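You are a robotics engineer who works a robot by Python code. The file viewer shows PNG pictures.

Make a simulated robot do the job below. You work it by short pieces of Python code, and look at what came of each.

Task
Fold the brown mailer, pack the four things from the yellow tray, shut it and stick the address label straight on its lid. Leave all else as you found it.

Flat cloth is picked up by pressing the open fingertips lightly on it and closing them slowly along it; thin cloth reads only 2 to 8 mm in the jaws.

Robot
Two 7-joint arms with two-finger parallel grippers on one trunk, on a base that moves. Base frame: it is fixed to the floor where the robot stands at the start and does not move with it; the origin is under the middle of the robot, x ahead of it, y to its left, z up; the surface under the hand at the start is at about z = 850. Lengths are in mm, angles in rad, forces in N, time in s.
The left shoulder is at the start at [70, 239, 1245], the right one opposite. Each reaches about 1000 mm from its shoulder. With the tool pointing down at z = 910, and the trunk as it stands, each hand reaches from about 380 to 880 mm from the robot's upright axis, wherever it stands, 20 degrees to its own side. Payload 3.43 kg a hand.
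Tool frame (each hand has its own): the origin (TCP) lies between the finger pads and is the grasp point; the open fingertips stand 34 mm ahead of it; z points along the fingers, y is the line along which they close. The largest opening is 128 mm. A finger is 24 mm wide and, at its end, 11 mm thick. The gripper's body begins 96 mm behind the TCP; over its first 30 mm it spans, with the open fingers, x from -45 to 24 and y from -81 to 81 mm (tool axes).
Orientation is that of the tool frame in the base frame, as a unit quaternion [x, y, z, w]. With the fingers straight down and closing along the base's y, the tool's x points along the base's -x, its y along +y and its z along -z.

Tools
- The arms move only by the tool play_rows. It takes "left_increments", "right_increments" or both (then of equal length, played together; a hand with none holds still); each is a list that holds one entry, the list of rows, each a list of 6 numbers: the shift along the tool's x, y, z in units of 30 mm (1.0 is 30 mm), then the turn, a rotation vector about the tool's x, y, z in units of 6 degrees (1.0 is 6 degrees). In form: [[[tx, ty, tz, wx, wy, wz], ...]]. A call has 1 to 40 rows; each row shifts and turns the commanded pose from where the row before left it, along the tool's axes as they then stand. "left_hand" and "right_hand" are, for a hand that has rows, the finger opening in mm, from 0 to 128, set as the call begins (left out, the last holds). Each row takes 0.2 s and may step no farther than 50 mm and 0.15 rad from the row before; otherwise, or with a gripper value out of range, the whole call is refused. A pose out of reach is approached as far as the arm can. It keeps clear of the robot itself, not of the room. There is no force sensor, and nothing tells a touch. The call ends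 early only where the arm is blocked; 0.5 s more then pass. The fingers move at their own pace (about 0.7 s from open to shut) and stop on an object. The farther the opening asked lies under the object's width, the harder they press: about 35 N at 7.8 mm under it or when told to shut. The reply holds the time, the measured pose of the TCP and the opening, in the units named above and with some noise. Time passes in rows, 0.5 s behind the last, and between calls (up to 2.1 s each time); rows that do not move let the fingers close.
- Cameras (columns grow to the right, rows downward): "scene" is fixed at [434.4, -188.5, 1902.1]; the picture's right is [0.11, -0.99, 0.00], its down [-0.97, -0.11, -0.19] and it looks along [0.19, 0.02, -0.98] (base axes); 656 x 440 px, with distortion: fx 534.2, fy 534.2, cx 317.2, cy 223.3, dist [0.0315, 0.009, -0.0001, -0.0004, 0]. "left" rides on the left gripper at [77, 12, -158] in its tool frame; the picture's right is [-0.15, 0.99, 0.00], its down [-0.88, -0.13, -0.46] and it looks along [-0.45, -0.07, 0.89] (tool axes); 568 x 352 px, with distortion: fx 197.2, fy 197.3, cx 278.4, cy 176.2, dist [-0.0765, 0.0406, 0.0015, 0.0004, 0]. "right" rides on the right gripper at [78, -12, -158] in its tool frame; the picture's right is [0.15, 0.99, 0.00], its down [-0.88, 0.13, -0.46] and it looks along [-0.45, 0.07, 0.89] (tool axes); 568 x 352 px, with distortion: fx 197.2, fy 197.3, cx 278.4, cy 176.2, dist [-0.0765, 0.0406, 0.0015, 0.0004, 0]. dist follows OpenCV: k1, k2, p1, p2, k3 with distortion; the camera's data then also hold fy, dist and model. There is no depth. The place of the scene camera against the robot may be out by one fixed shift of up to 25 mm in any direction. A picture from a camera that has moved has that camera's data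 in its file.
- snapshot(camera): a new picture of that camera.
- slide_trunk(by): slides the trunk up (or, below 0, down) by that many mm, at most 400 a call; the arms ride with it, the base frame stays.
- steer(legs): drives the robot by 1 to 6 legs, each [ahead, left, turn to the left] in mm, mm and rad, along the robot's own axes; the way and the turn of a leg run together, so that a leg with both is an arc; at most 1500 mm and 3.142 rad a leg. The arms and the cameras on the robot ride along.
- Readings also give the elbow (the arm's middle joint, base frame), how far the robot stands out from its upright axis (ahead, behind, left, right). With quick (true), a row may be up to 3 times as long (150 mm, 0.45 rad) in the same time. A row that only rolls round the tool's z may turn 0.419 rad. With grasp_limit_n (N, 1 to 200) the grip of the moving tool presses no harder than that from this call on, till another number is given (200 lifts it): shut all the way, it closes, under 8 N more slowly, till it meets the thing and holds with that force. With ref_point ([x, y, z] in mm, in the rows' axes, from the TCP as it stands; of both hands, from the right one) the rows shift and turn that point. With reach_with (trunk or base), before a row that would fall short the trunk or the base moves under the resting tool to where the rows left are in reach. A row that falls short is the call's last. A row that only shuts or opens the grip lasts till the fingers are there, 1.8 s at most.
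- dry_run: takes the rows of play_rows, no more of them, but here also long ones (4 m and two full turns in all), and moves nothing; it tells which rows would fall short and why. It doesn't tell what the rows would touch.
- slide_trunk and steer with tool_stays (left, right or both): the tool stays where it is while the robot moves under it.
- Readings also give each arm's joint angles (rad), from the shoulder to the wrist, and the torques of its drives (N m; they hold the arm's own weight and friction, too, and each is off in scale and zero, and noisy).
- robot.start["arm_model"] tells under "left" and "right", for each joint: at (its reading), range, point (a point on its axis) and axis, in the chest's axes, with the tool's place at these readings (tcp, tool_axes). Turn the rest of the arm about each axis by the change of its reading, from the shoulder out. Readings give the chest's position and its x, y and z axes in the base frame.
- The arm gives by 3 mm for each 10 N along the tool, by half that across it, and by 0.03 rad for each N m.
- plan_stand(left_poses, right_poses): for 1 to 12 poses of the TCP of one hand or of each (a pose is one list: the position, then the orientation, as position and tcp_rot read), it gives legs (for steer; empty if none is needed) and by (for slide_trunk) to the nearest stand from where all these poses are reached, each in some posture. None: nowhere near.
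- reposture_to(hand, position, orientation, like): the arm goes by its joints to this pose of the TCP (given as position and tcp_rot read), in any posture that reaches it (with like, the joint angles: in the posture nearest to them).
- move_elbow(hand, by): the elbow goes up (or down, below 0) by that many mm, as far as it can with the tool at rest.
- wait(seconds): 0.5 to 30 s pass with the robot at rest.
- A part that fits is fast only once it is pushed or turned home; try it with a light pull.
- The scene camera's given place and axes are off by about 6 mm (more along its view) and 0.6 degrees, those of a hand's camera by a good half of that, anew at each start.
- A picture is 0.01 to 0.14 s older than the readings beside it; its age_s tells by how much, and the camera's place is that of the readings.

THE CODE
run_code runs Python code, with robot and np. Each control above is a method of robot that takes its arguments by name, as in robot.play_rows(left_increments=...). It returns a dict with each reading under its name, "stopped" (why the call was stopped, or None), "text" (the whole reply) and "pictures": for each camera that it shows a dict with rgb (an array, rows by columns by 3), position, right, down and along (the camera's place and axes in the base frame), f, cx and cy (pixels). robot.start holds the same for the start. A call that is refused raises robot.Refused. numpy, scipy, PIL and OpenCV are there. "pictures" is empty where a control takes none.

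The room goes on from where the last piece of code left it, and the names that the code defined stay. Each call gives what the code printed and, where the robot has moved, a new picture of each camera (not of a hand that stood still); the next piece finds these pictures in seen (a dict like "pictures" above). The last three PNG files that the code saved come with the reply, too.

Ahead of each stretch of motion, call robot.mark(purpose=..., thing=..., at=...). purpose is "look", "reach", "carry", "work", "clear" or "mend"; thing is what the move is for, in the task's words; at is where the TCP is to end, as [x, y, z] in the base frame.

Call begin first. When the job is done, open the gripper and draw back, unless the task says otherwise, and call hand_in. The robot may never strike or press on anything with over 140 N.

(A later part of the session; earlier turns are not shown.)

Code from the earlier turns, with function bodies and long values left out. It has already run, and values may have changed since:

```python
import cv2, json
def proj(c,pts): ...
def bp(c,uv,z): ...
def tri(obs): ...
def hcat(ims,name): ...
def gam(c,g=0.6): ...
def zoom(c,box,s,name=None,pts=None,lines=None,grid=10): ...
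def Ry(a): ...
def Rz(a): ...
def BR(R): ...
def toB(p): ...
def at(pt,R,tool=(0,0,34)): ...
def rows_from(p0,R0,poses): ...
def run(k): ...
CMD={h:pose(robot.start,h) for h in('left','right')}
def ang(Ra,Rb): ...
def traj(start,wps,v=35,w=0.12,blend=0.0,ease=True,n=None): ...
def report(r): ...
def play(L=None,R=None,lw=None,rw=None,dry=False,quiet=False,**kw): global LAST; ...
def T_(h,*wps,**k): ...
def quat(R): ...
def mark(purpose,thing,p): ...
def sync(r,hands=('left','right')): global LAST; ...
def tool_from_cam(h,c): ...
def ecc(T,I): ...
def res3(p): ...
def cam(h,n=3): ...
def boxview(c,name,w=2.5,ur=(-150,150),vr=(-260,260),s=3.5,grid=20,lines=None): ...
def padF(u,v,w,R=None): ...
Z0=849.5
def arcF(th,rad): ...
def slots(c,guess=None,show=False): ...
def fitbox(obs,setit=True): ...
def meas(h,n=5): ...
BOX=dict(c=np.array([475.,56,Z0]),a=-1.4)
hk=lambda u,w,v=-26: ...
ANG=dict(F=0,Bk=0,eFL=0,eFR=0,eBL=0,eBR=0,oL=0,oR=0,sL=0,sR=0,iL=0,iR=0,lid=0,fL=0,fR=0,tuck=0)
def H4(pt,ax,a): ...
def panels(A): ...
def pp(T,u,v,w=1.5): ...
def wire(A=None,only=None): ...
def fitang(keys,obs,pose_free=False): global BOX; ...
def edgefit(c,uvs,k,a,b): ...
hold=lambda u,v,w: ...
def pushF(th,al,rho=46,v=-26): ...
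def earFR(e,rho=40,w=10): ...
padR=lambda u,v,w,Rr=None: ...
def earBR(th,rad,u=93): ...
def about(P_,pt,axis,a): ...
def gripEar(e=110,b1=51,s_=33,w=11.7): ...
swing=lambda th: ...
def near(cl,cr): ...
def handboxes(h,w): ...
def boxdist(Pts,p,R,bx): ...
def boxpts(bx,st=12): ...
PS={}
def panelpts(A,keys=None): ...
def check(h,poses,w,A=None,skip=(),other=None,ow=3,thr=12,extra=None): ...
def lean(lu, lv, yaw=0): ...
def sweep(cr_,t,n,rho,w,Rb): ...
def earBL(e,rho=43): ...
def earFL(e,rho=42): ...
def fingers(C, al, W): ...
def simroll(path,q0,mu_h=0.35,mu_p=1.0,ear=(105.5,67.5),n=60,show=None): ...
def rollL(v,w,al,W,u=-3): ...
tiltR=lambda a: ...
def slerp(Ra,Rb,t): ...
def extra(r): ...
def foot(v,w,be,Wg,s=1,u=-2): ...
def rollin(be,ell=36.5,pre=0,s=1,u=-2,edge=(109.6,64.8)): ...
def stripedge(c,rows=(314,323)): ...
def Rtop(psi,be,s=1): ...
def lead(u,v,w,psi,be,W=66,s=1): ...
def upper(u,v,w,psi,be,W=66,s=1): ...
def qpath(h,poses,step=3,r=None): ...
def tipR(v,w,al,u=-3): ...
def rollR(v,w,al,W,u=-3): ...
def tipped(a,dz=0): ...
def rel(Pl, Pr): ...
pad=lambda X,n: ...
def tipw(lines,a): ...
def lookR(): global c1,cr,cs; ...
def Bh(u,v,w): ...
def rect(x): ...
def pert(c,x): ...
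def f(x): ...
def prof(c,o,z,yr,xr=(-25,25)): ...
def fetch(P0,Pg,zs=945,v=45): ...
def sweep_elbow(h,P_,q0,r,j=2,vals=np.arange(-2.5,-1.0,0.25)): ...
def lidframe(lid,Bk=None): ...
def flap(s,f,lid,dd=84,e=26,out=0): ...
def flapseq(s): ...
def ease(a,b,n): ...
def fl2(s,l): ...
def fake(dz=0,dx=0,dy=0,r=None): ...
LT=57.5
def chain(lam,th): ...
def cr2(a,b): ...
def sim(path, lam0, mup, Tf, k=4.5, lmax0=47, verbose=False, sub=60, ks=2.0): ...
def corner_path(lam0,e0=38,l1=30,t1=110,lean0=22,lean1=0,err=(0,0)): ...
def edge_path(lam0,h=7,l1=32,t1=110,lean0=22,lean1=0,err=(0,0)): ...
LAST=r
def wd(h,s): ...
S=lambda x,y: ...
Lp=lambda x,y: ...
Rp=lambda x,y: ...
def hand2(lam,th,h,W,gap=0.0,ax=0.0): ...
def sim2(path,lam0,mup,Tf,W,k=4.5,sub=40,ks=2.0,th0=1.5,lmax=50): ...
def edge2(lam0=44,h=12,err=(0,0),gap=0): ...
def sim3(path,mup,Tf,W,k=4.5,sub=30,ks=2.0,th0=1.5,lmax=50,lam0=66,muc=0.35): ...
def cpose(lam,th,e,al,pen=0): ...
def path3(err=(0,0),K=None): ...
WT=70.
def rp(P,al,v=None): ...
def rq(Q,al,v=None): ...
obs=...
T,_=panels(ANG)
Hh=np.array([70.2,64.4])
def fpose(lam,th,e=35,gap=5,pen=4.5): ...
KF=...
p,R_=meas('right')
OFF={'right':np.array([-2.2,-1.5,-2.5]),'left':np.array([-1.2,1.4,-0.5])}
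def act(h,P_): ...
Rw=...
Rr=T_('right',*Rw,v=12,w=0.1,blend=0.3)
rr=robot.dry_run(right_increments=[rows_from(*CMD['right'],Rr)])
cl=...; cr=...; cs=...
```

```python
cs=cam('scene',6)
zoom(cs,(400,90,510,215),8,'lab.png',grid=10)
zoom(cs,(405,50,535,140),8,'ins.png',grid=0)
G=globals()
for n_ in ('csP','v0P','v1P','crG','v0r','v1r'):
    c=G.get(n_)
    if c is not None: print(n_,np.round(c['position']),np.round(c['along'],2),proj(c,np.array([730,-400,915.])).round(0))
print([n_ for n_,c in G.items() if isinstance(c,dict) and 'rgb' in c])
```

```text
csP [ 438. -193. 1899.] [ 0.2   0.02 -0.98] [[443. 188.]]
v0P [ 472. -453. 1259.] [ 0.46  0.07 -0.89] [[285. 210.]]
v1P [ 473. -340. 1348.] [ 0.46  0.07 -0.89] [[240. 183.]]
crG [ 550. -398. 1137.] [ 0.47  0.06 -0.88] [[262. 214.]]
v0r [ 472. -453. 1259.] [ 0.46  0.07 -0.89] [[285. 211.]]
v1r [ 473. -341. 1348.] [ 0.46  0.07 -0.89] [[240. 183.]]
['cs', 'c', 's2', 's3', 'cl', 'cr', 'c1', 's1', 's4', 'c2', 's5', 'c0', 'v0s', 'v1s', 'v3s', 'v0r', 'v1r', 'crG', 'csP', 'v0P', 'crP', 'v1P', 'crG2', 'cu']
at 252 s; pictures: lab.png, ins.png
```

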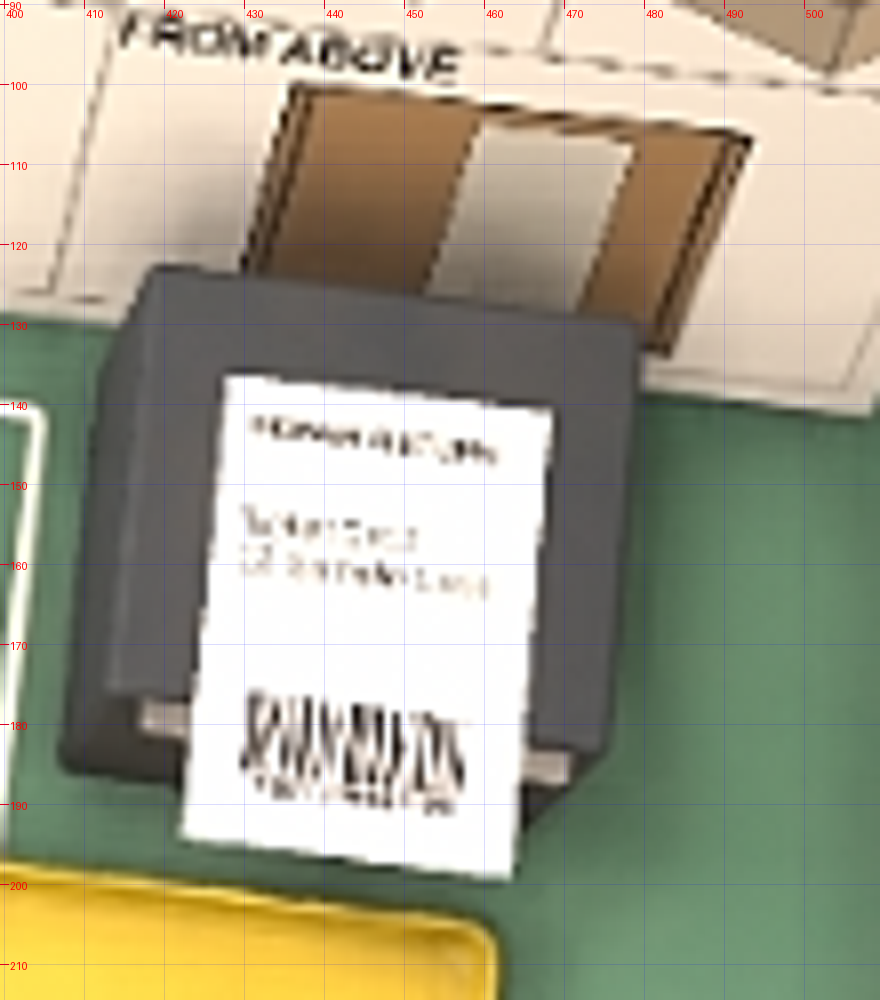

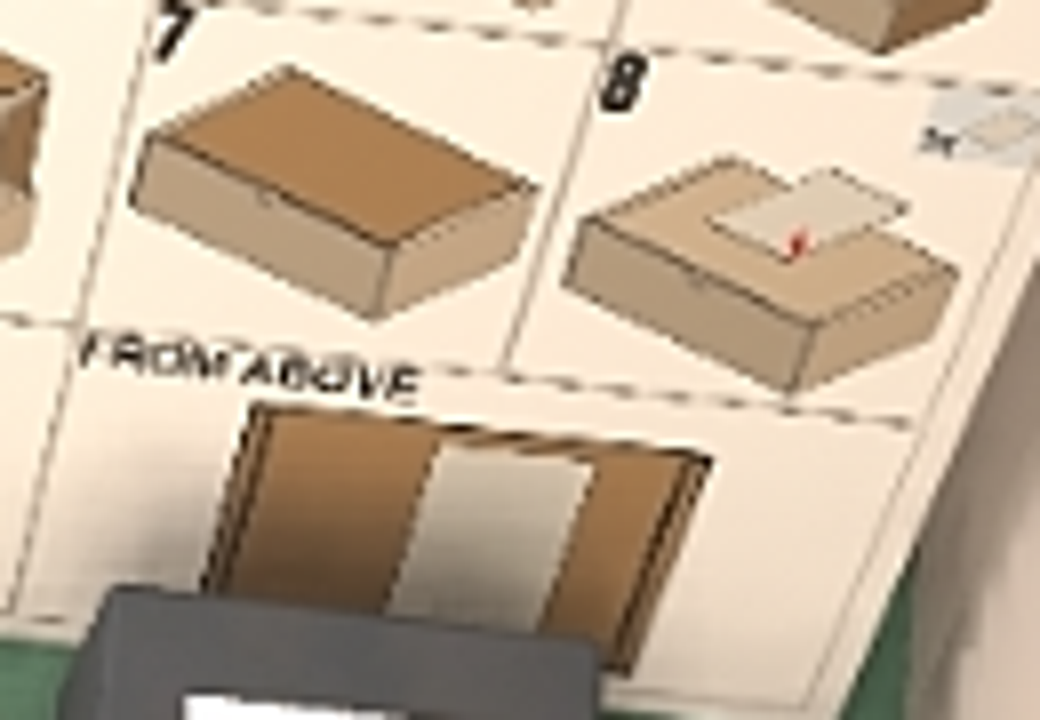

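```python
def around(c,p,r=55,s=5):
    u,v=proj(c,np.array(p,float))[0]; u=int(u);v=int(v); bx=(max(0,u-r),max(0,v-r),u+r,v+r); return zoom(c,bx,s,None,grid=10)
for n_ in ('v0P','v1P','crG','crP','crG2','cu','c0'):
    c=G[n_]; print(n_,np.round(c['position']),np.round(c['along'],2),proj(c,np.array([770,-400,920.])).round(0))
hcat([around(G['v0P'],(780,-400,920),45,6),around(G['v1P'],(780,-400,920),45,6)]).save('a.png')
hcat([around(G['crG'],(780,-400,920),68,4.5),around(G['crG2'],(780,-400,920),68,4.5)]).save('b.png')
hcat([around(G['crP'],(780,-400,920),68,4.5),around(G['cu'],(780,-400,920),68,4.5)]).save('c.png')
```

```text
v0P [ 472. -453. 1259.] [ 0.46  0.07 -0.89] [[282. 226.]]
v1P [ 473. -340. 1348.] [ 0.46  0.07 -0.89] [[239. 197.]]
crG [ 550. -398. 1137.] [ 0.47  0.06 -0.88] [[260. 237.]]
crP [ 550. -399. 1136.] [ 0.46  0.05 -0.89] [[260. 238.]]
crG2 [ 550. -397. 1057.] [ 0.47  0.06 -0.88] [[252. 287.]]
cu [ 398. -290. 1063.] [ 0.46  0.05 -0.88] [[179. 338.]]
c0 [ 407. -389. 1057.] [ 0.47  0.01 -0.88] [[264. 345.]]
Traceback (most recent call last):
  File "code140", line 5, in <module>
    hcat([around(G['v0P'],(780,-400,920),45,6),around(G['v1P'],(780,-400,920),45,6)]).save('a.png')
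    ~~~~^^^^^^^^^^^^^^^^^^^^^^^^^^^^^^^^^^^^^^^^^^^^^^^^^^^^^^^^^^^^^^^^^^^^^^^^^^^^^
TypeError: hcat() missing 1 required positional argument: 'name'
at 252 s; pictures: none, as the robot has not moved
```

```python
hcat([around(G['v0P'],(780,-400,920),45,6),around(G['v1P'],(780,-400,920),45,6)],'a.png')
hcat([around(G['crG'],(780,-400,920),60,5),around(G['crG2'],(780,-400,920),60,5)],'b.png')
hcat([around(G['crP'],(780,-400,920),60,5),around(G['cu'],(780,-400,920),60,5)],'c.png')
```

```text
at 252 s; pictures: a.png, b.png, c.png
```

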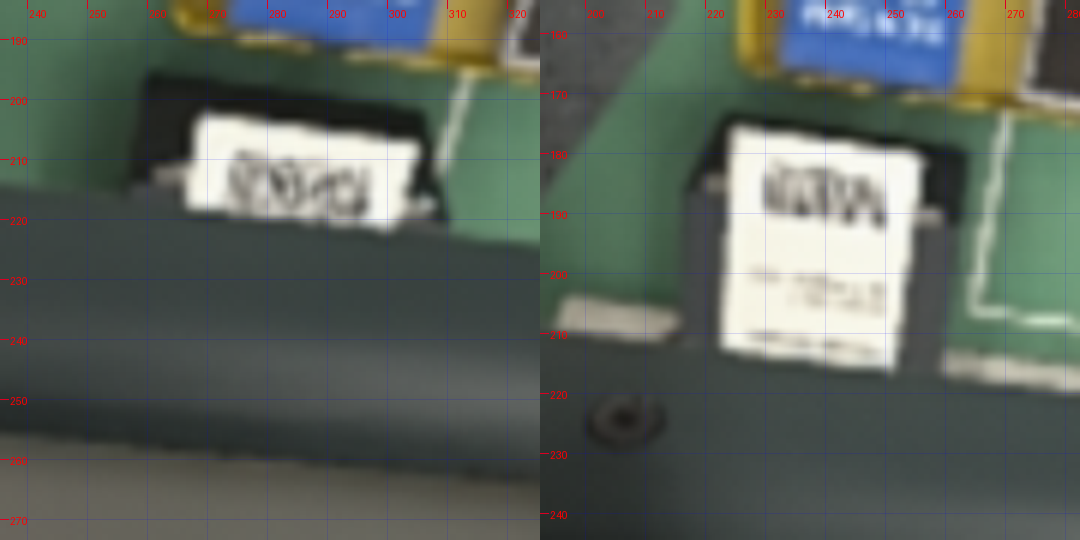

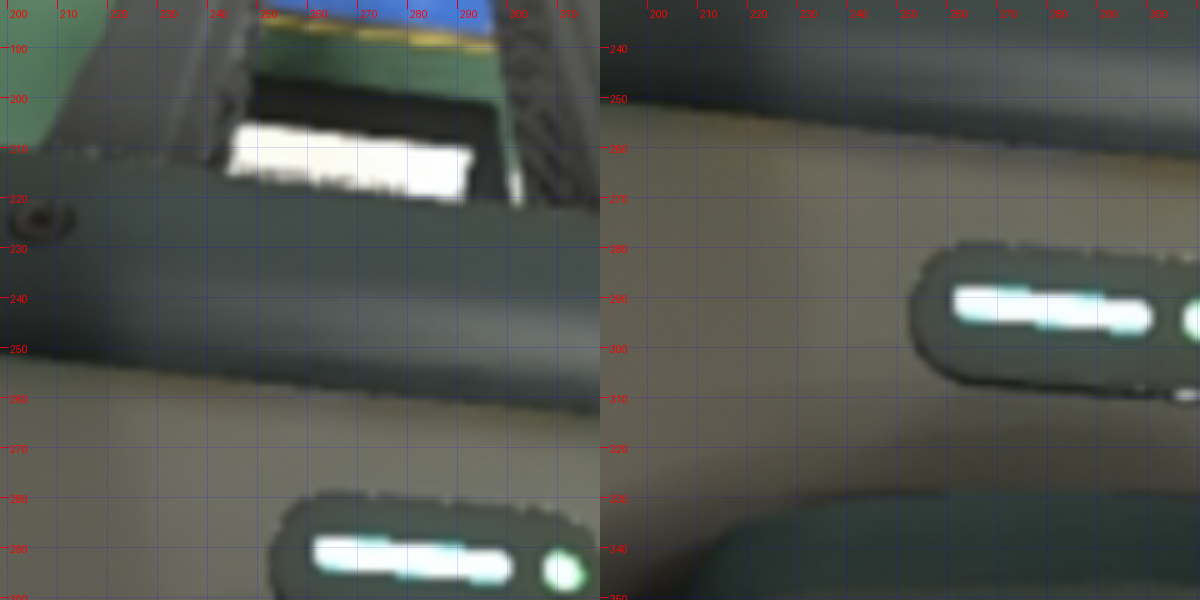

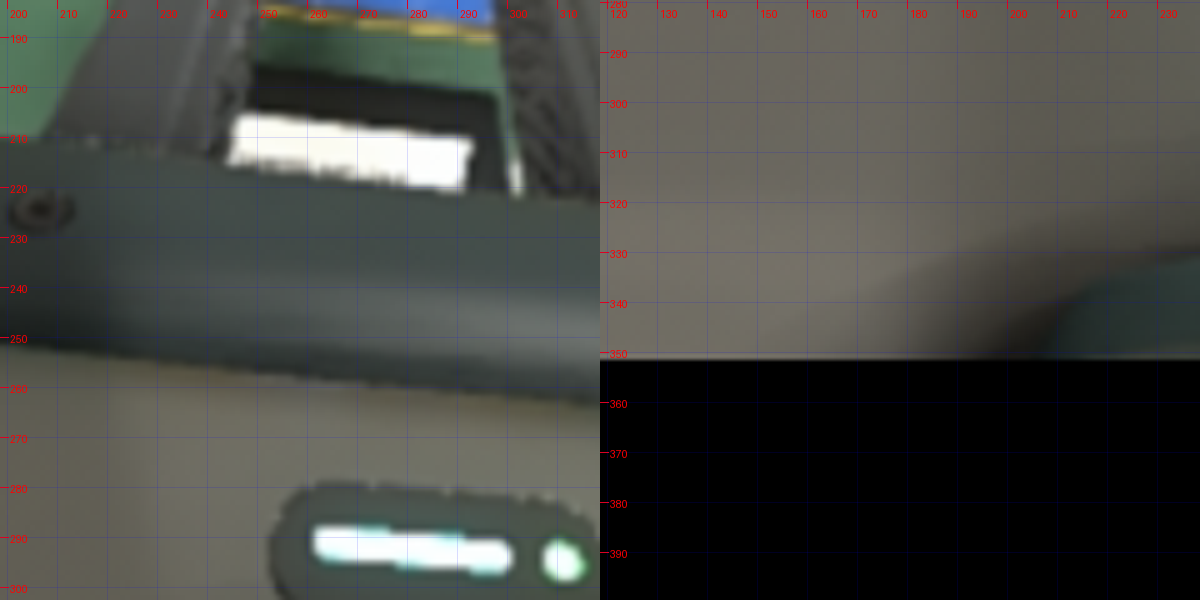

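```python
Sx=lambda x,y:(400+x/8-.5,90+y/8-.5)
def o0(c,r): u,v=proj(c,np.array([780,-400,920.]))[0]; return int(u)-r,int(v)-r
a0=o0(G['v0P'],45); a1=o0(G['v1P'],45); a2=o0(G['crP'],60)
A0=lambda x,y:(a0[0]+x/6-.5,a0[1]+y/6-.5); A1=lambda x,y:(a1[0]+(x-540)/6-.5,a1[1]+y/6-.5); A2=lambda x,y:(a2[0]+x/5-.5,a2[1]+y/5-.5)
pts={'nearR':[(cs,Sx(512,878)),(G['v0P'],A0(198,115)),(G['v1P'],A1(731,126)),(G['crP'],A2(236,114))],
'nearL':[(cs,Sx(181,836)),(G['v0P'],A0(420,142)),(G['v1P'],A1(922,152)),(G['crP'],A2(472,139))],
'barR':[(cs,Sx(570,770)),(G['v0P'],A0(153,173)),(G['v1P'],A1(703,181))],
'barL':[(cs,Sx(141,716)),(G['v0P'],A0(436,204)),(G['v1P'],A1(943,216))],
'baseL':[(cs,Sx(58,766)),(G['v0P'],A0(424,112)),(G['v1P'],A1(966,147)),(G['crP'],A2(496,103))]}
for k_,o in pts.items(): print(k_,tri(o))
for z in (905,915,925):
    print(z,[bp(cs,Sx(*q_),z).round(1).tolist() for q_ in ((181,836),(512,878),(553,410),(225,374))])
for z in (915,):
    print('printer top',[bp(cs,Sx(*q_),z).round(1).tolist() for q_ in ((107,690),(607,750),(642,325),(152,265))])
```

```text
nearR (array([ 706.833, -433.712,  927.734]), [array([-2.2,  0.2]), array([1.9, 0.4]), array([1.2, 0.2]), array([-8.1, -0.1])])
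nearL (array([ 709.809, -360.035,  923.779]), [array([-0.6,  0.4]), array([-0.3,  0.1]), array([-0.3,  0.1]), array([0.2, 0.2])])
barR (array([ 736.619, -449.87 ,  923.631]), [array([-0.5, -0.1]), array([0.2, 0. ]), array([-0.5, -0.1])])
barL (array([ 737.994, -348.245,  923.539]), [array([-0.8,  0.4]), array([-0.4,  0.7]), array([-0.2, -0.3])])
baseL (array([ 744.93 , -341.526,  852.717]), [array([0.2, 0.3]), array([-0.1,  0.1]), array([0.1, 0.5]), array([ 0.2, -0.7])])
905 [[[715.9, -364.3, 905.0]], [[714.0, -443.5, 905.0]], [[832.6, -446.8, 905.0]], [[833.4, -366.8, 905.0]]]
915 [[[713.1, -362.6, 915.0]], [[711.2, -440.9, 915.0]], [[828.6, -444.2, 915.0]], [[829.5, -365.0, 915.0]]]
925 [[[710.3, -360.9, 925.0]], [[708.4, -438.4, 925.0]], [[824.6, -441.7, 925.0]], [[825.5, -363.3, 925.0]]]
printer top [[[747.1, -342.6, 915.0]], [[744.9, -461.6, 915.0]], [[852.5, -464.4, 915.0]], [[855.5, -345.5, 915.0]]]
at 252 s; pictures: none, as the robot has not moved
```

```python
print(tri(pts['nearR'][:3]))
LAB={'near':np.array([709.3,-399.6,924.]),'yaw':-1.4,'L':116.,'W':77.}
def RH(pitch,yaw): return Rz(yaw)@lean(-(90-pitch),0,90)
print(RH(8,0).round(2))
Rg=RH(8,LAB['yaw'])
Ppre=at(LAB['near']+np.array([-45,1,8]),Rg); Pg=at(LAB['near']+np.array([12,0,0]),Rg)
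p0,R0_=CMD['right']
Rw=[(p0+np.array([0,-5,35]),R0_,20),at((500,20,1010),slerp(R0_,Rg,0.3)),at((600,-300,985),slerp(R0_,Rg,0.85)),at((640,-390,945),Rg),Ppre+(20,)]
Rr=T_('right',*Rw,v=44,w=0.13,blend=1.0); print(len(Rr))
print(robot.dry_run(right_increments=[rows_from(*CMD['right'],Rr+[Pg])])['text'])
qpath('right',Rr+[Pg],2)
```

```text
(array([ 708.093, -437.614,  925.619]), [array([-0.3,  0.1]), array([-0.,  0.]), array([-0.2,  0. ])])
[[-0.   -0.14  0.99]
 [-1.    0.    0.  ]
 [-0.   -0.99 -0.14]]
19
every row is in reach
0 [ 1.59  0.27 -2.2   1.98  1.32 -1.    0.17] 0.0 [ 467. -102. 1380.]
2 [ 1.67  0.33 -2.2   2.07  1.28 -1.02  0.21] 0.0 [ 460. -129. 1411.]
4 [ 1.75  0.51 -2.27  2.25  0.99 -1.07  0.33] 0.0 [ 431. -200. 1437.]
6 [ 1.78  0.72 -2.36  2.35  0.66 -1.12  0.35] 0.0 [ 382. -279. 1436.]
8 [ 1.73  0.95 -2.44  2.33  0.29 -1.09  0.33] 0.0 [ 313. -351. 1408.]
10 [ 1.65  1.16 -2.46  2.22 -0.09 -0.95  0.36] 0.0 [ 238. -399. 1379.]
12 [ 1.5   1.28 -2.39  2.02 -0.52 -0.82  0.6 ] 0.0 [ 187. -419. 1356.]
14 [ 1.3   1.27 -2.3   1.73 -0.97 -0.84  1.04] 0.0 [ 187. -416. 1329.]
16 [ 1.14  1.14 -2.27  1.37 -1.18 -0.97  1.4 ] 0.0 [ 222. -392. 1286.]
18 [ 1.1   1.07 -2.26  1.23 -1.2  -0.98  1.49] 0.0 [ 240. -379. 1269.]
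19 [ 1.09  0.95 -2.25  1.01 -1.2  -0.91  1.61] 0.0 [ 276. -348. 1246.]
at 252 s; pictures: scene
```

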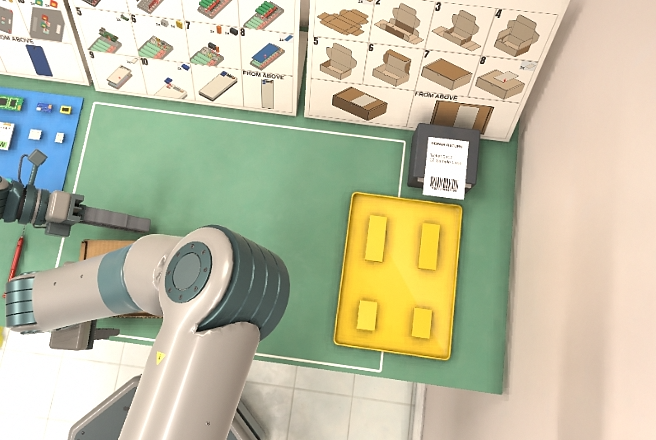

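```python
Rp_=RH(8,2)
Pp=at((454,135,929),Rp_)
seq=[Rw[0][:2],Rw[1],Rw[2],Rw[3],Ppre,Pg,at((660,-380,975),Rg),at((540,-100,1000),Rp_),at((454,110,975),Rp_),Pp,at((425,135,932),Rp_)]
X=traj(CMD['right'],seq,v=90,w=0.3,ease=False); print(len(X))
print(robot.dry_run(right_increments=[rows_from(*CMD['right'],X)])['text'])
qpath('right',X,2)
print({k_:v for k_,v in LAST.items() if 'stand' in k_ or 'base' in k_})
```

```text
16
every row is in reach
0 [ 1.71  0.39 -2.23  2.15  1.17 -1.03  0.27] 0.0 [ 451. -155. 1424.]
2 [ 1.77  0.82 -2.42  2.36  0.48 -1.11  0.36] 0.0 [ 352. -314. 1427.]
4 [ 1.59  1.24 -2.45  2.12 -0.33 -0.87  0.48] 0.0 [ 207. -412. 1368.]
6 [ 1.19  1.18 -2.29  1.47 -1.14 -0.95  1.32] 0.0 [ 212. -401. 1300.]
8 [ 1.21  1.13 -2.28  1.37 -1.16 -0.94  1.38] 0.0 [ 230. -392. 1297.]
10 [ 1.19  1.16 -2.27  1.89 -0.96 -1.18  0.9 ] 0.0 [ 218. -397. 1298.]
12 [ 1.05  0.93 -2.24  2.19 -0.88 -1.58  0.56] 0.0 [ 276. -343. 1233.]
14 [ 0.83  0.51 -2.16  2.19 -0.87 -1.95  0.3 ] 0.0 [ 320. -201. 1116.]
15 [ 0.73  0.41 -2.18  2.06 -0.91 -1.98  0.32] 0.0 [ 301. -162. 1076.]
{'stands out': [724.0, 299.0, 391.0, 402.0]}
at 252 s; pictures: scene
```

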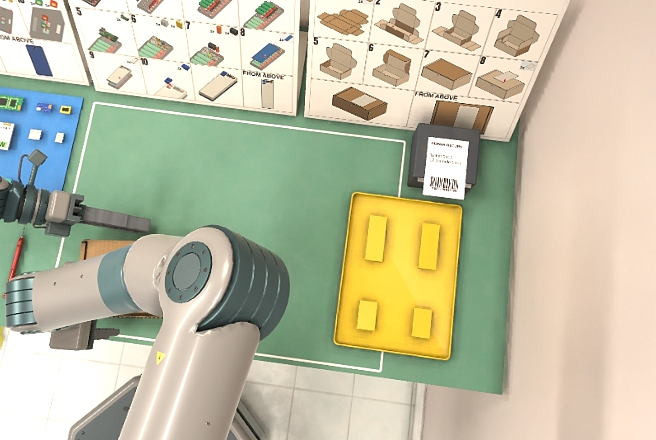

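```python
Rw=[(p0+np.array([0,-3,32]),R0_,20),at((500,20,1010),slerp(R0_,Rg,0.3)),at((600,-300,985),slerp(R0_,Rg,0.85)),at((640,-390,948),Rg),act('right',Ppre)+(20,)]
Rr=T_('right',*Rw,v=44,w=0.13,blend=0.9)
BOX['c']=np.array([495.,147.,Z0])
check('right',Rr[1:],WT,other=CMD['left'],ow=20,thr=15)
print([ (p+R_[:,2]*34).round(0).tolist() for p,R_ in Rr[:5]])
print('lowest',[round(min((boxpts(b,300)@R_.T+p)[:,2].min() for b in handboxes('right',WT).values())) for p,R_ in Rr])
rr=robot.dry_run(right_increments=[rows_from(*CMD['right'],Rr)]); print(rr['text'])
if 'every row' in rr['text']:
    mark('reach','address label',Pg[0])
    r=play(R=Rr); print(r['stands out'])
    cs=cam('scene',5); cl=cam('left'); cr=cam('right',5)
    zoom(cs,(60,200,230,340),6,'s.png',grid=10)
    zoom(gam(cr,0.8),(0,0,568,352),2,'r.png',grid=50)
```

```text
clear<15: {}
[[441.0, 178.0, 921.0], [443.0, 173.0, 938.0], [451.0, 151.0, 955.0], [465.0, 114.0, 971.0], [479.0, 75.0, 987.0]]
lowest [921, 938, 952, 963, 974, 984, 985, 978, 971, 964, 958, 952, 947, 940, 928, 913, 900, 890, 887]
every row is in reach
L tcp [600.9 186.1 897.6] tipB [106.6   7.8  28.5] err [-3.1  0.2 -1.4] [ 0.2 -0.1 -0. ] w 19.8 q [ 1.42  0.2  -2.51  1.25 -2.41 -0.51  2.22] elb [ 463.  535. 1307.] tq [42.4  0.   7.6 -1.3  0.5 -0.4 -0.3]
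R tcp [ 631.5 -398.9  937.8] tipB [ 151.7 -552.1   83.6] err [-1.3 -2.6 -1.4] [-0. -0. -0.] w 70.2 q [ 0.96  1.12 -2.01  1.24 -1.29 -0.89  1.45] elb [ 212. -385. 1262.] tq [16.2 16.2  5.8 -0.9  0.1 -1.  -0. ]
t 256.9 chest [-17.3, 222.2, 1394.7] stopped None
[724.0, 299.0, 389.0, 721.0]
at 257 s; pictures: scene, right, s.png, r.png
```

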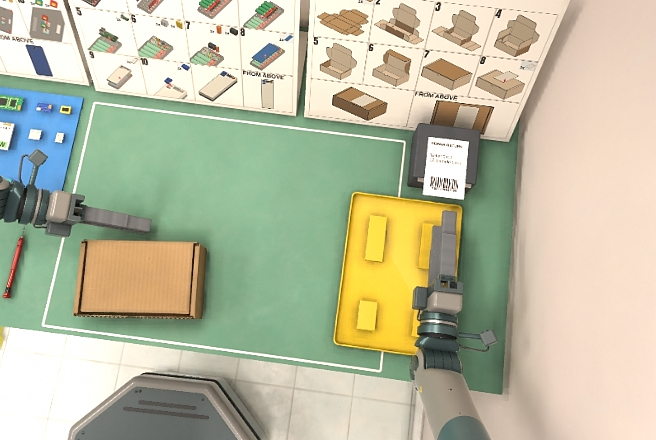

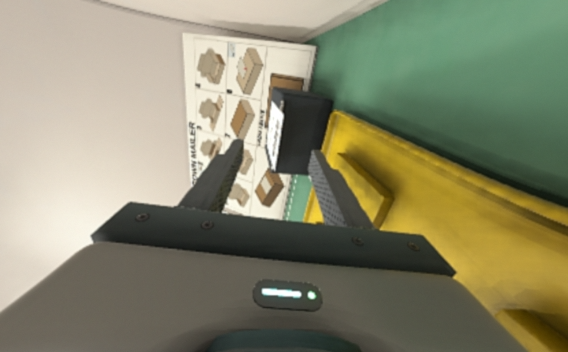

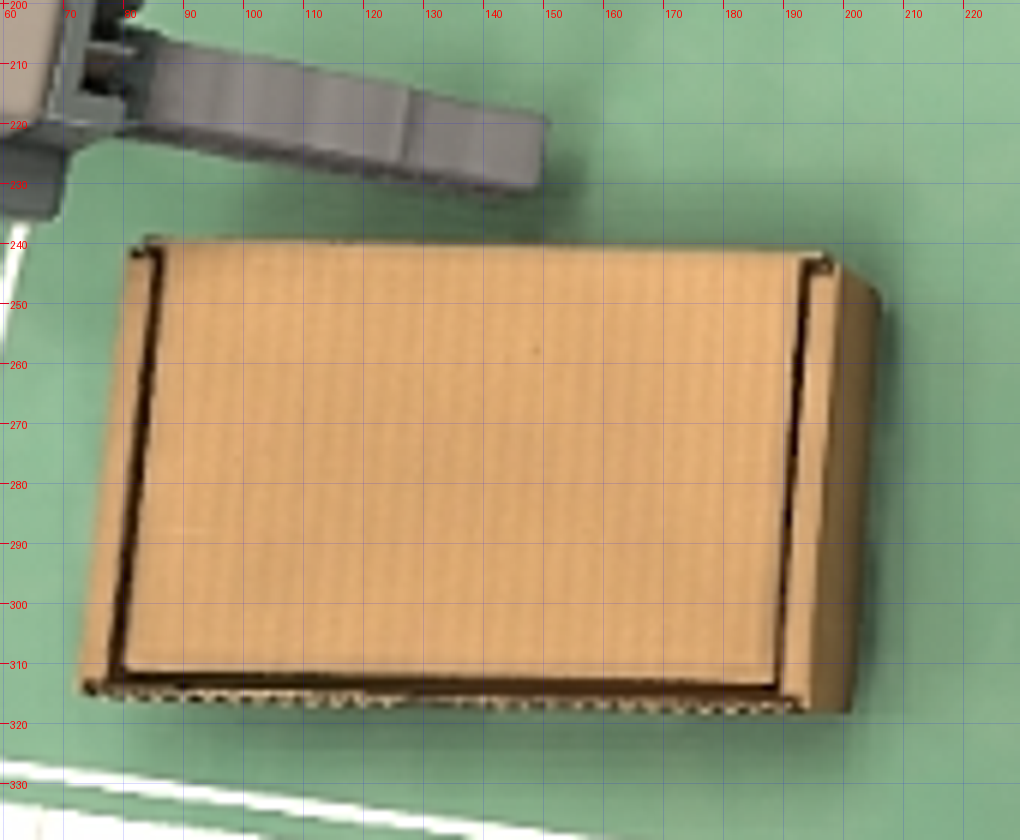

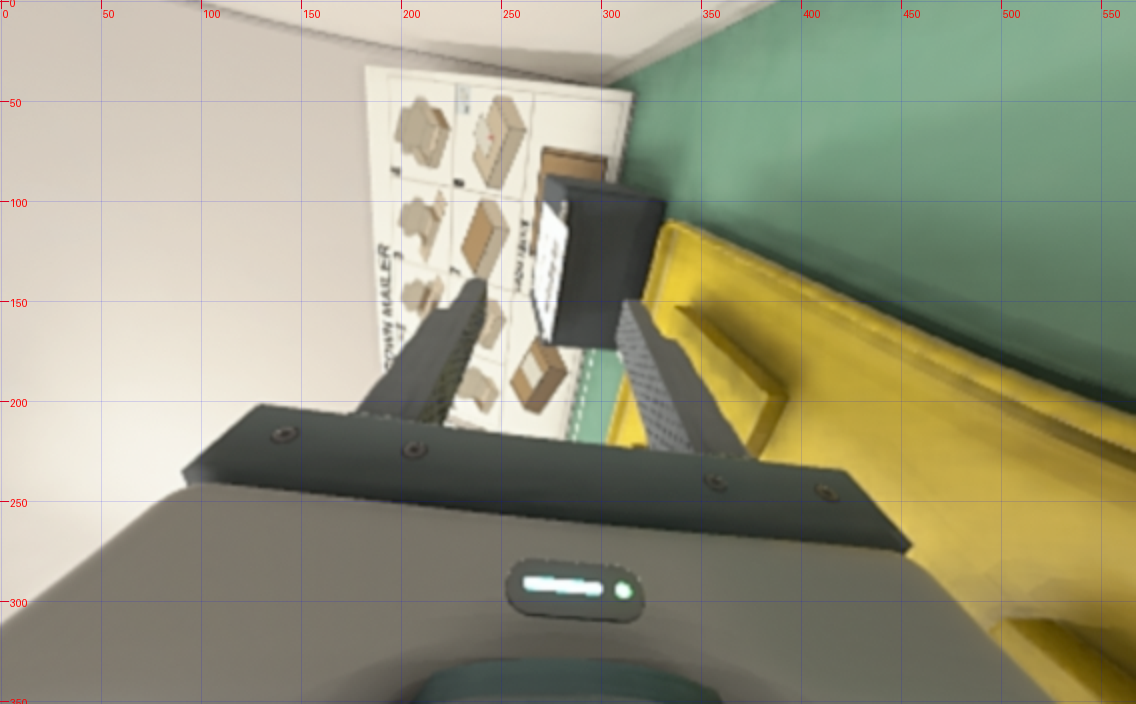

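```python
def labrect(near,yaw,L=116,W_=77,pitch=0):
    Rl=Rz(yaw)@Ry(pitch); return [near+Rl@np.array(q_) for q_ in((0,-W_/2,0),(0,W_/2,0),(L,W_/2,0),(L,-W_/2,0),(0,-W_/2,0))]
zoom(cr,(245,85,325,185),9,'r.png',grid=10,lines=[labrect(LAB['near'],LAB['yaw'])])
zoom(cs,(400,120,500,260),7,'s.png',grid=10,lines=[labrect(LAB['near'],LAB['yaw'])],pts=[meas('right')[0]+CMD['right'][1]@np.array([x_,-46,34]) for x_ in(-12,12)])
csL=cs; crL=cr
```

```text
at 257 s; pictures: r.png, s.png
```

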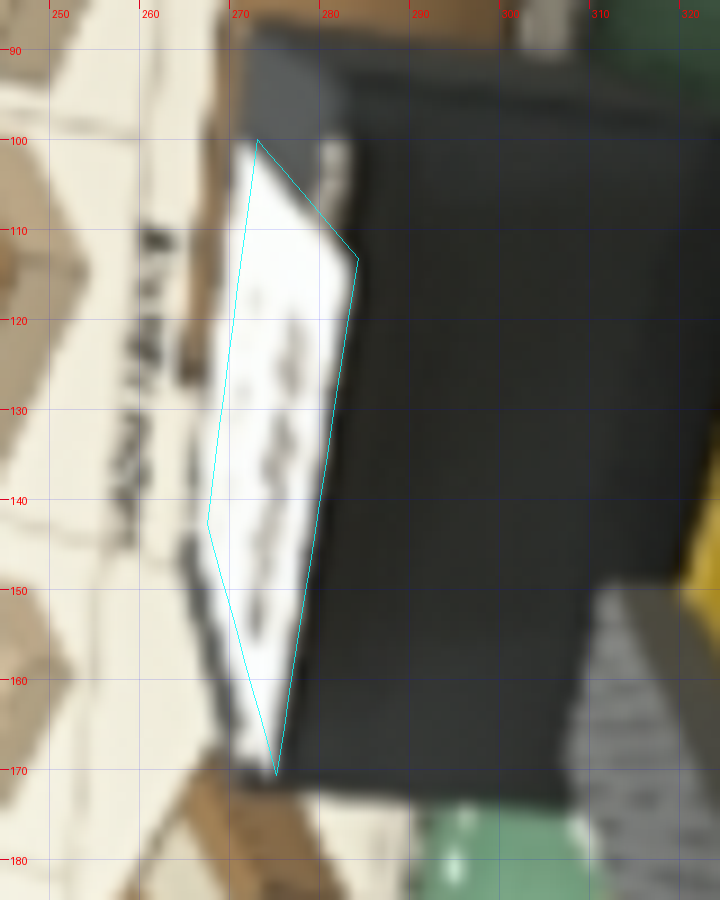

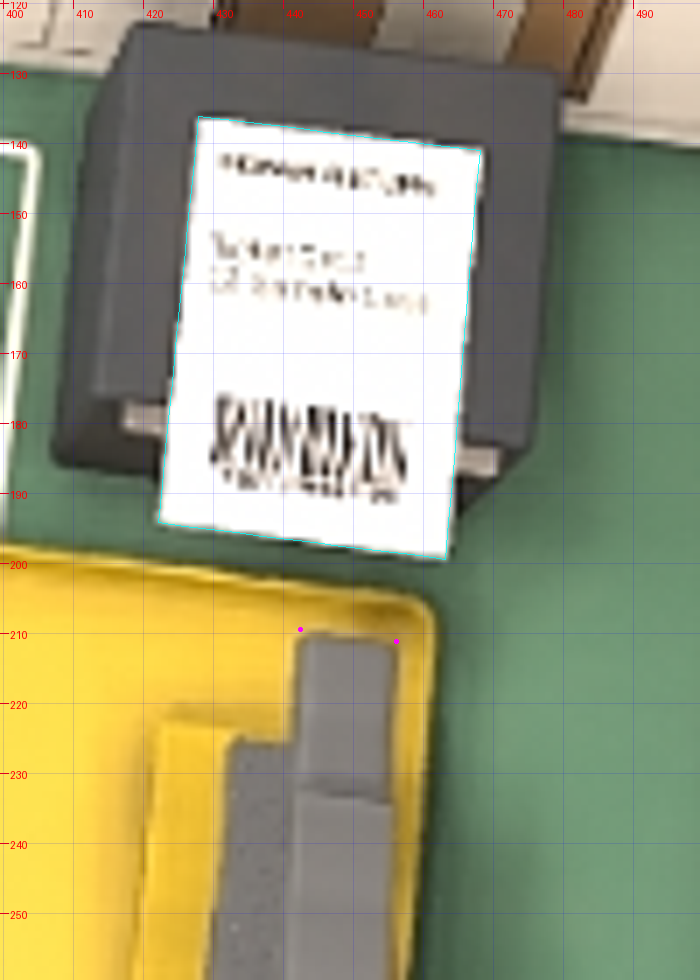

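```python
p,R_=meas('right'); OFF['right']=0.5*OFF['right']+0.5*(p-CMD['right'][0]); print(OFF['right'].round(1))
LAB['near']=np.array([709.2,-399.6,924.8])
Pg=at(LAB['near']+np.array([14,-0.3,-0.8]),Rg)
mark('reach','address label',Pg[0])
r=play(R=T_('right',act('right',Pg),v=18),rw=20)
cr=cam('right',3); cs=cam('scene',3)
zoom(gam(cr,0.8),(225,80,345,220),6,'r.png',grid=10,lines=[labrect(LAB['near'],LAB['yaw'])])
zoom(cs,(400,120,500,260),6,'s.png',grid=10)
p,R_=meas('right'); print((p+R_[:,2]*34).round(1))
```

```text
[-2.3 -2.6 -1.4]
L tcp [600.9 186.  897.5] tipB [106.6   7.7  28.4] err [-3.1  0.1 -1.5] [ 0.2 -0.1 -0. ] w 19.8 q [ 1.43  0.2  -2.5   1.25 -2.41 -0.51  2.22] elb [ 463.  535. 1307.] tq [42.4  1.5  6.6 -1.5  0.4 -0.7 -0.2]
R tcp [ 690.4 -399.7  930.3] tipB [ 210.6 -554.9   76. ] err [-1.4 -3.2  0.2] [-0.   0.1  0.1] w 19.3 q [ 0.98  0.99 -2.02  1.01 -1.31 -0.83  1.57] elb [ 257. -357. 1238.] tq [17.8 14.3  5.6 -2.6  0.4 -0.8 -0.1]
t 258.3 chest [-16.8, 222.4, 1394.4] stopped None
[ 723.6 -399.6  924.7]
at 258 s; pictures: scene, right, r.png, s.png
```

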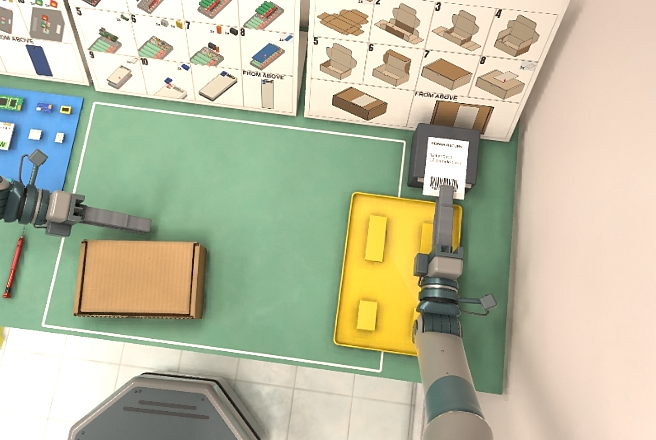

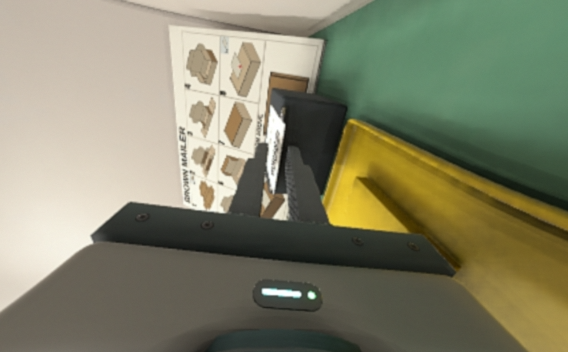

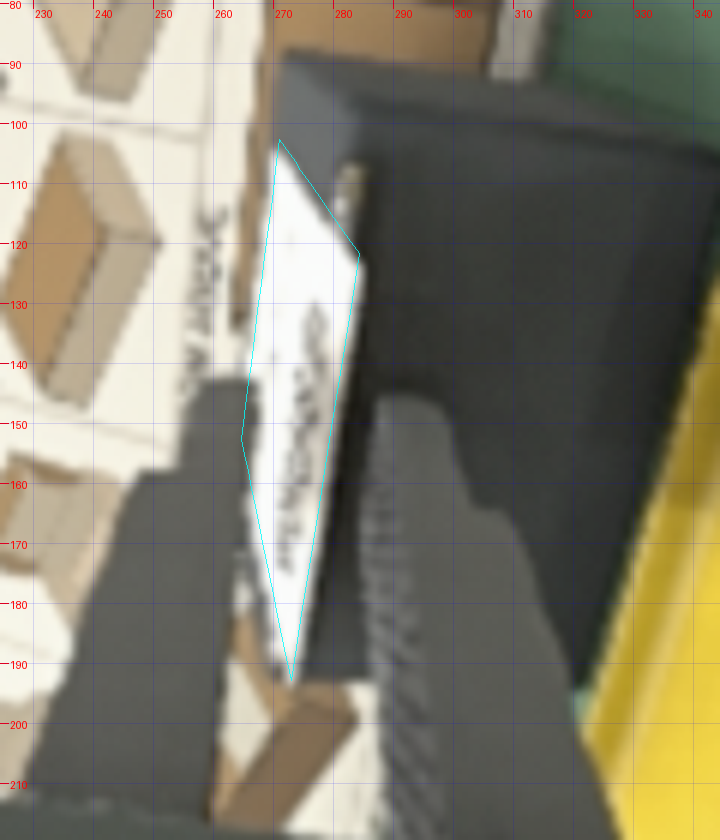

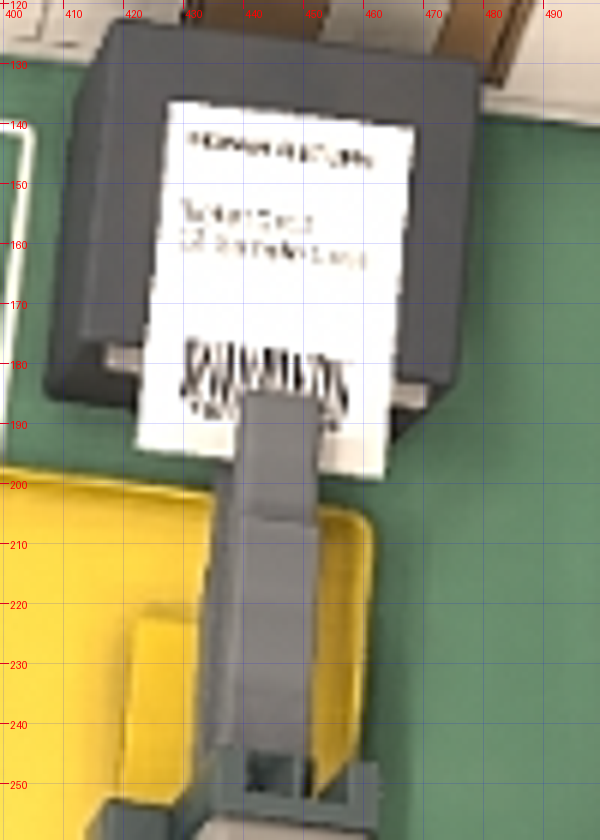

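```python
p0,R0_=CMD['right']
Rr=[CMD['right']]*4+T_('right',(p0+np.array([-3,0,14]),R0_,7),(p0+np.array([-14,0,42]),R0_,14),v=12,w=0.1,blend=0.3)
mark('carry','address label',Rr[-1][0])
r=play(R=Rr,rw=0,grasp_limit_n=20)
cr=cam('right',4); cs=cam('scene',4)
zoom(gam(cr,0.8),(225,80,375,220),6,'r.png',grid=10)
zoom(cs,(400,120,500,260),6,'s.png',grid=10)
p,R_=meas('right'); print((p+R_[:,2]*34).round(1))
```

```text
L tcp [600.7 186.1 897.7] tipB [106.4   7.7  28.7] err [-3.3  0.2 -1.3] [ 0.1 -0.  -0.1] w 19.8 q [ 1.43  0.2  -2.5   1.25 -2.41 -0.51  2.22] elb [ 463.  535. 1307.] tq [41.3  0.7  6.9 -1.7  0.4 -0.6 -0.3]
R tcp [ 676.3 -398.4  971. ] tipB [ 196.5 -553.1  116.7] err [-1.5 -1.9 -1.1] [-0.3  0.1  0.1] w 0.3 q [ 1.04  1.1  -1.99  1.21 -1.28 -0.79  1.44] elb [ 229. -384. 1274.] tq [17.4 14.8  6.6 -1.   0.  -1.   0. ]
t 261.5 chest [-17.4, 222.3, 1394.4] stopped None
[ 710.4 -399.6  966. ]
at 262 s; pictures: scene, right, r.png, s.png
```

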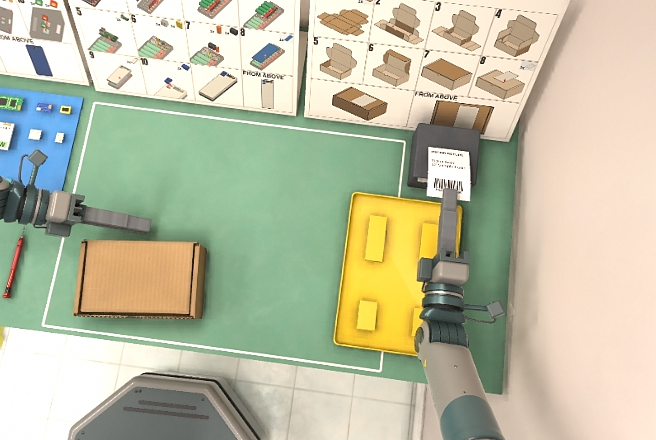

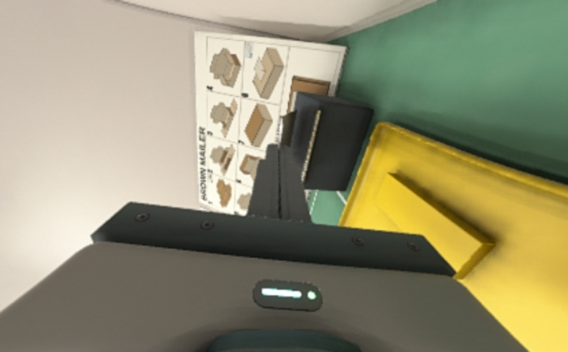

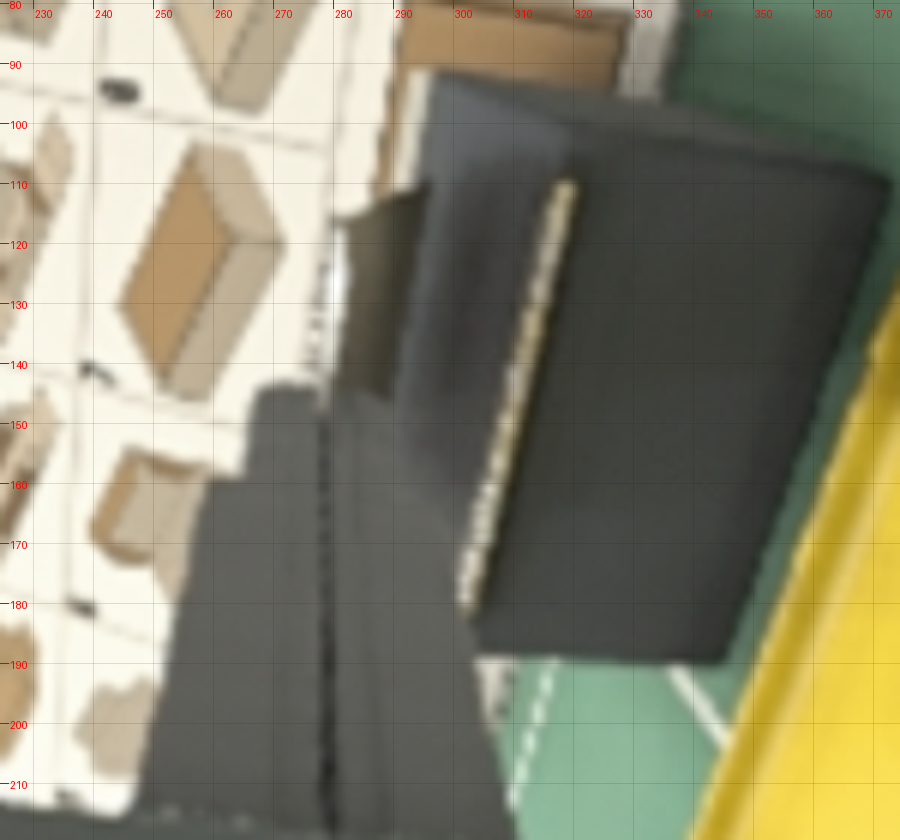

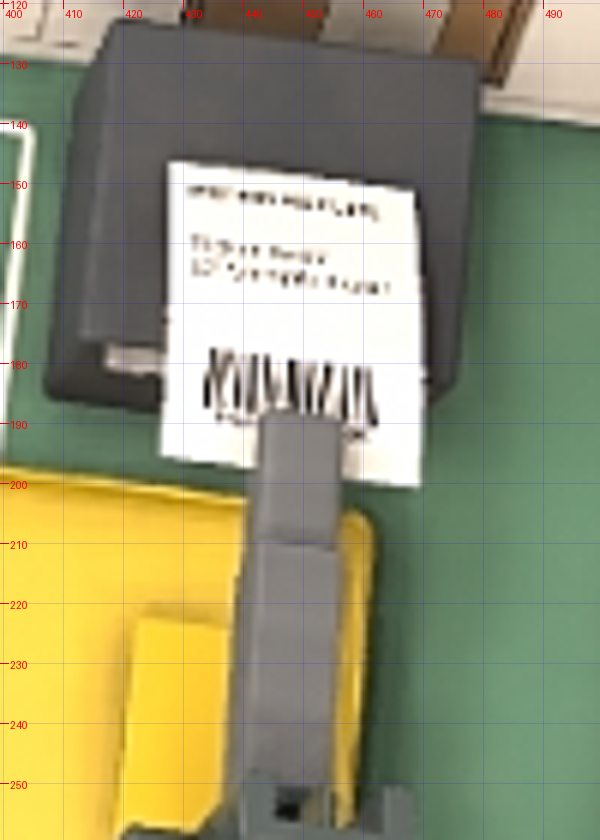

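```python
S2=lambda x,y:(400+x/6-.5,120+y/6-.5); R2=lambda x,y:(225+x/6-.5,80+y/6-.5)
print(tri([(cs,S2(413,190)),(cr,R2(428,180))]))
for z in (925,930,935): print(z,bp(cs,S2(413,190),z).round(1),bp(cs,S2(168,161),z).round(1))
print(bp(cs,S2(420,487),968).round(1),bp(cs,S2(160,456),968).round(1))
c2=dict(cr); c2['rgb']=cr['rgb']; zoom(gam(cr,0.6),(265,95,315,160),14,'r.png',grid=5,lines=[labrect(np.array([745,-403,924.]),-1.4,108,118)])
```

```text
(array([ 800.699, -439.051,  931.755]), [array([-0.8,  0.2]), array([-0.2, -1.1])])
925 [[ 803.7 -442.3  925. ]] [[ 805.2 -364.5  925. ]]
930 [[ 801.8 -441.   930. ]] [[ 803.3 -363.6  930. ]]
935 [[ 799.9 -439.7  935. ]] [[ 801.4 -362.7  935. ]]
[[ 695.  -438.4  968. ]] [[ 696.2 -360.9  968. ]]
at 262 s; pictures: r.png
```

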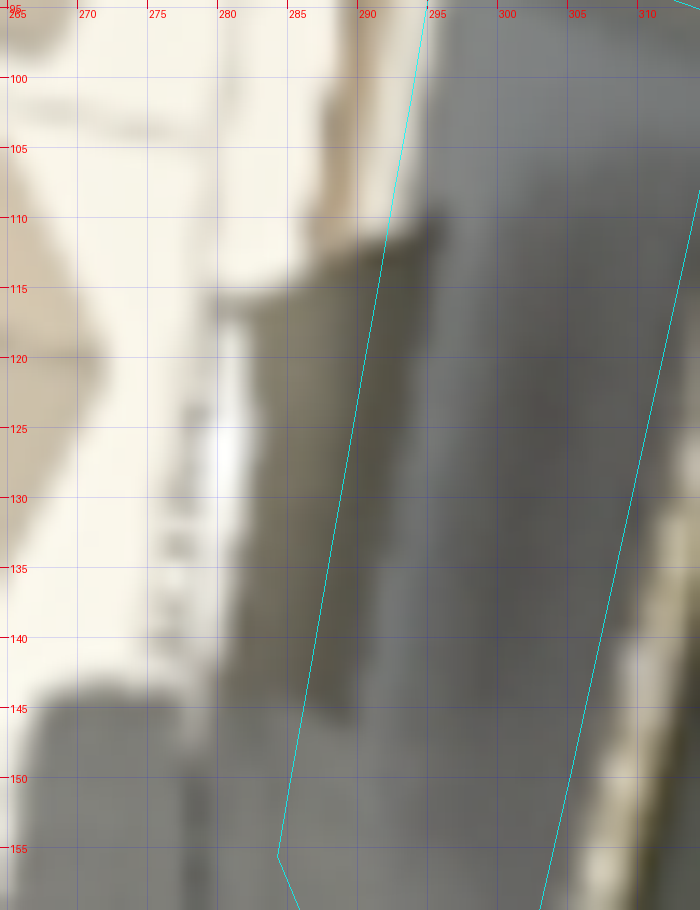

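```python
cs=cam('scene',8); cl=cam('left',5)
Sb=lambda x,y:(60+x/6-.5,200+y/6-.5)
for z in (913,915.5): print(z,[bp(cs,Sb(*q_),z)[0].round(1).tolist() for q_ in((164,239),(802,254),(777,686),(125,669))])
def edge_fit(c,z,a,b,half=3.0,n=40,sign=1,ch=0):
    """subpixel edge between world points a,b on plane z; returns points"""
    a=np.array([*a[:2],z]);b=np.array([*b[:2],z]); t=(b-a)/np.linalg.norm(b-a); nn=np.array([-t[1],t[0],0]); out=[]
    im=c['rgb'].astype(np.float32); img=im[...,ch] if isinstance(ch,int) else im@np.array(ch,np.float32)
    ss=np.arange(-half*2,half*2+.01,0.25)
    for f in np.linspace(0,1,n):
        p=a+f*(b-a); uv=proj(c,p+ss[:,None]*nn).astype(np.float32)
        pr=cv2.remap(img,uv[None,:,0],uv[None,:,1],cv2.INTER_CUBIC)[0]; g=np.gradient(pr)*sign; g=np.where(abs(ss)<=half*1.5,g,0); j=np.argmax(g); m=(abs(ss-ss[j])<=1.5)&(g>0)
        out.append(p+nn*(ss[m]*g[m]).sum()/g[m].sum())
    out=np.array(out); s_=(out-a)@t; o=(out-a)@nn; k_=np.polyfit(s_,o,1); res=o-np.polyval(k_,s_); good=abs(res)<max(0.5,2*res.std()); k_=np.polyfit(s_[good],o[good],1)
    L_=np.linalg.norm(b-a); A_=a+nn*k_[1]; B_=b+nn*np.polyval(k_,L_); return A_,B_,np.degrees(np.arctan2(*(B_-A_)[[1,0]])),res.std()
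zl=914.5
FL,FR,NR,NL=[bp(cs,Sb(*q_),zl)[0] for q_ in((164,239),(802,254),(777,686),(125,669))]
mix=lambda a,b,f:a+f*(b-a)
for nm,a_,b_,chn in(('far',FL,FR,(1,-1,0)),('right',FR,NR,0),('near',NR,NL,0),('left',NL,FL,0)):
    print(nm,edge_fit(cs,zl,mix(a_,b_,.08),mix(a_,b_,.92),half=2,sign=-1,ch=chn))
zoom(gam(cl,0.8),(185,120,415,245),5,'l.png',grid=10)
```

```text
913 [[559.1, 252.1, 913.0], [575.5, 55.7, 913.0], [443.7, 42.6, 913.0], [428.4, 237.9, 913.0]]
915.5 [[558.8, 250.9, 915.5], [575.2, 55.0, 915.5], [443.7, 42.0, 915.5], [428.4, 236.8, 915.5]]
far (array([560.39 , 235.707, 914.5  ]), array([574.856,  71.039, 914.5  ]), np.float64(-84.97941696596835), np.float64(0.437215980644536))
right (array([564.764,  54.529, 914.5  ]), array([454.09 ,  44.879, 914.5  ]), np.float64(-175.01696309600376), np.float64(0.18936374285098073))
near (array([443.635,  57.926, 914.5  ]), array([429.468, 221.654, 914.5  ]), np.float64(94.94542193403001), np.float64(0.20932427090045724))
left (array([438.778, 238.793, 914.5  ]), array([548.596, 249.21 , 914.5  ]), np.float64(5.4187860647268895), np.float64(0.18208978065036346))
at 262 s; pictures: l.png
```

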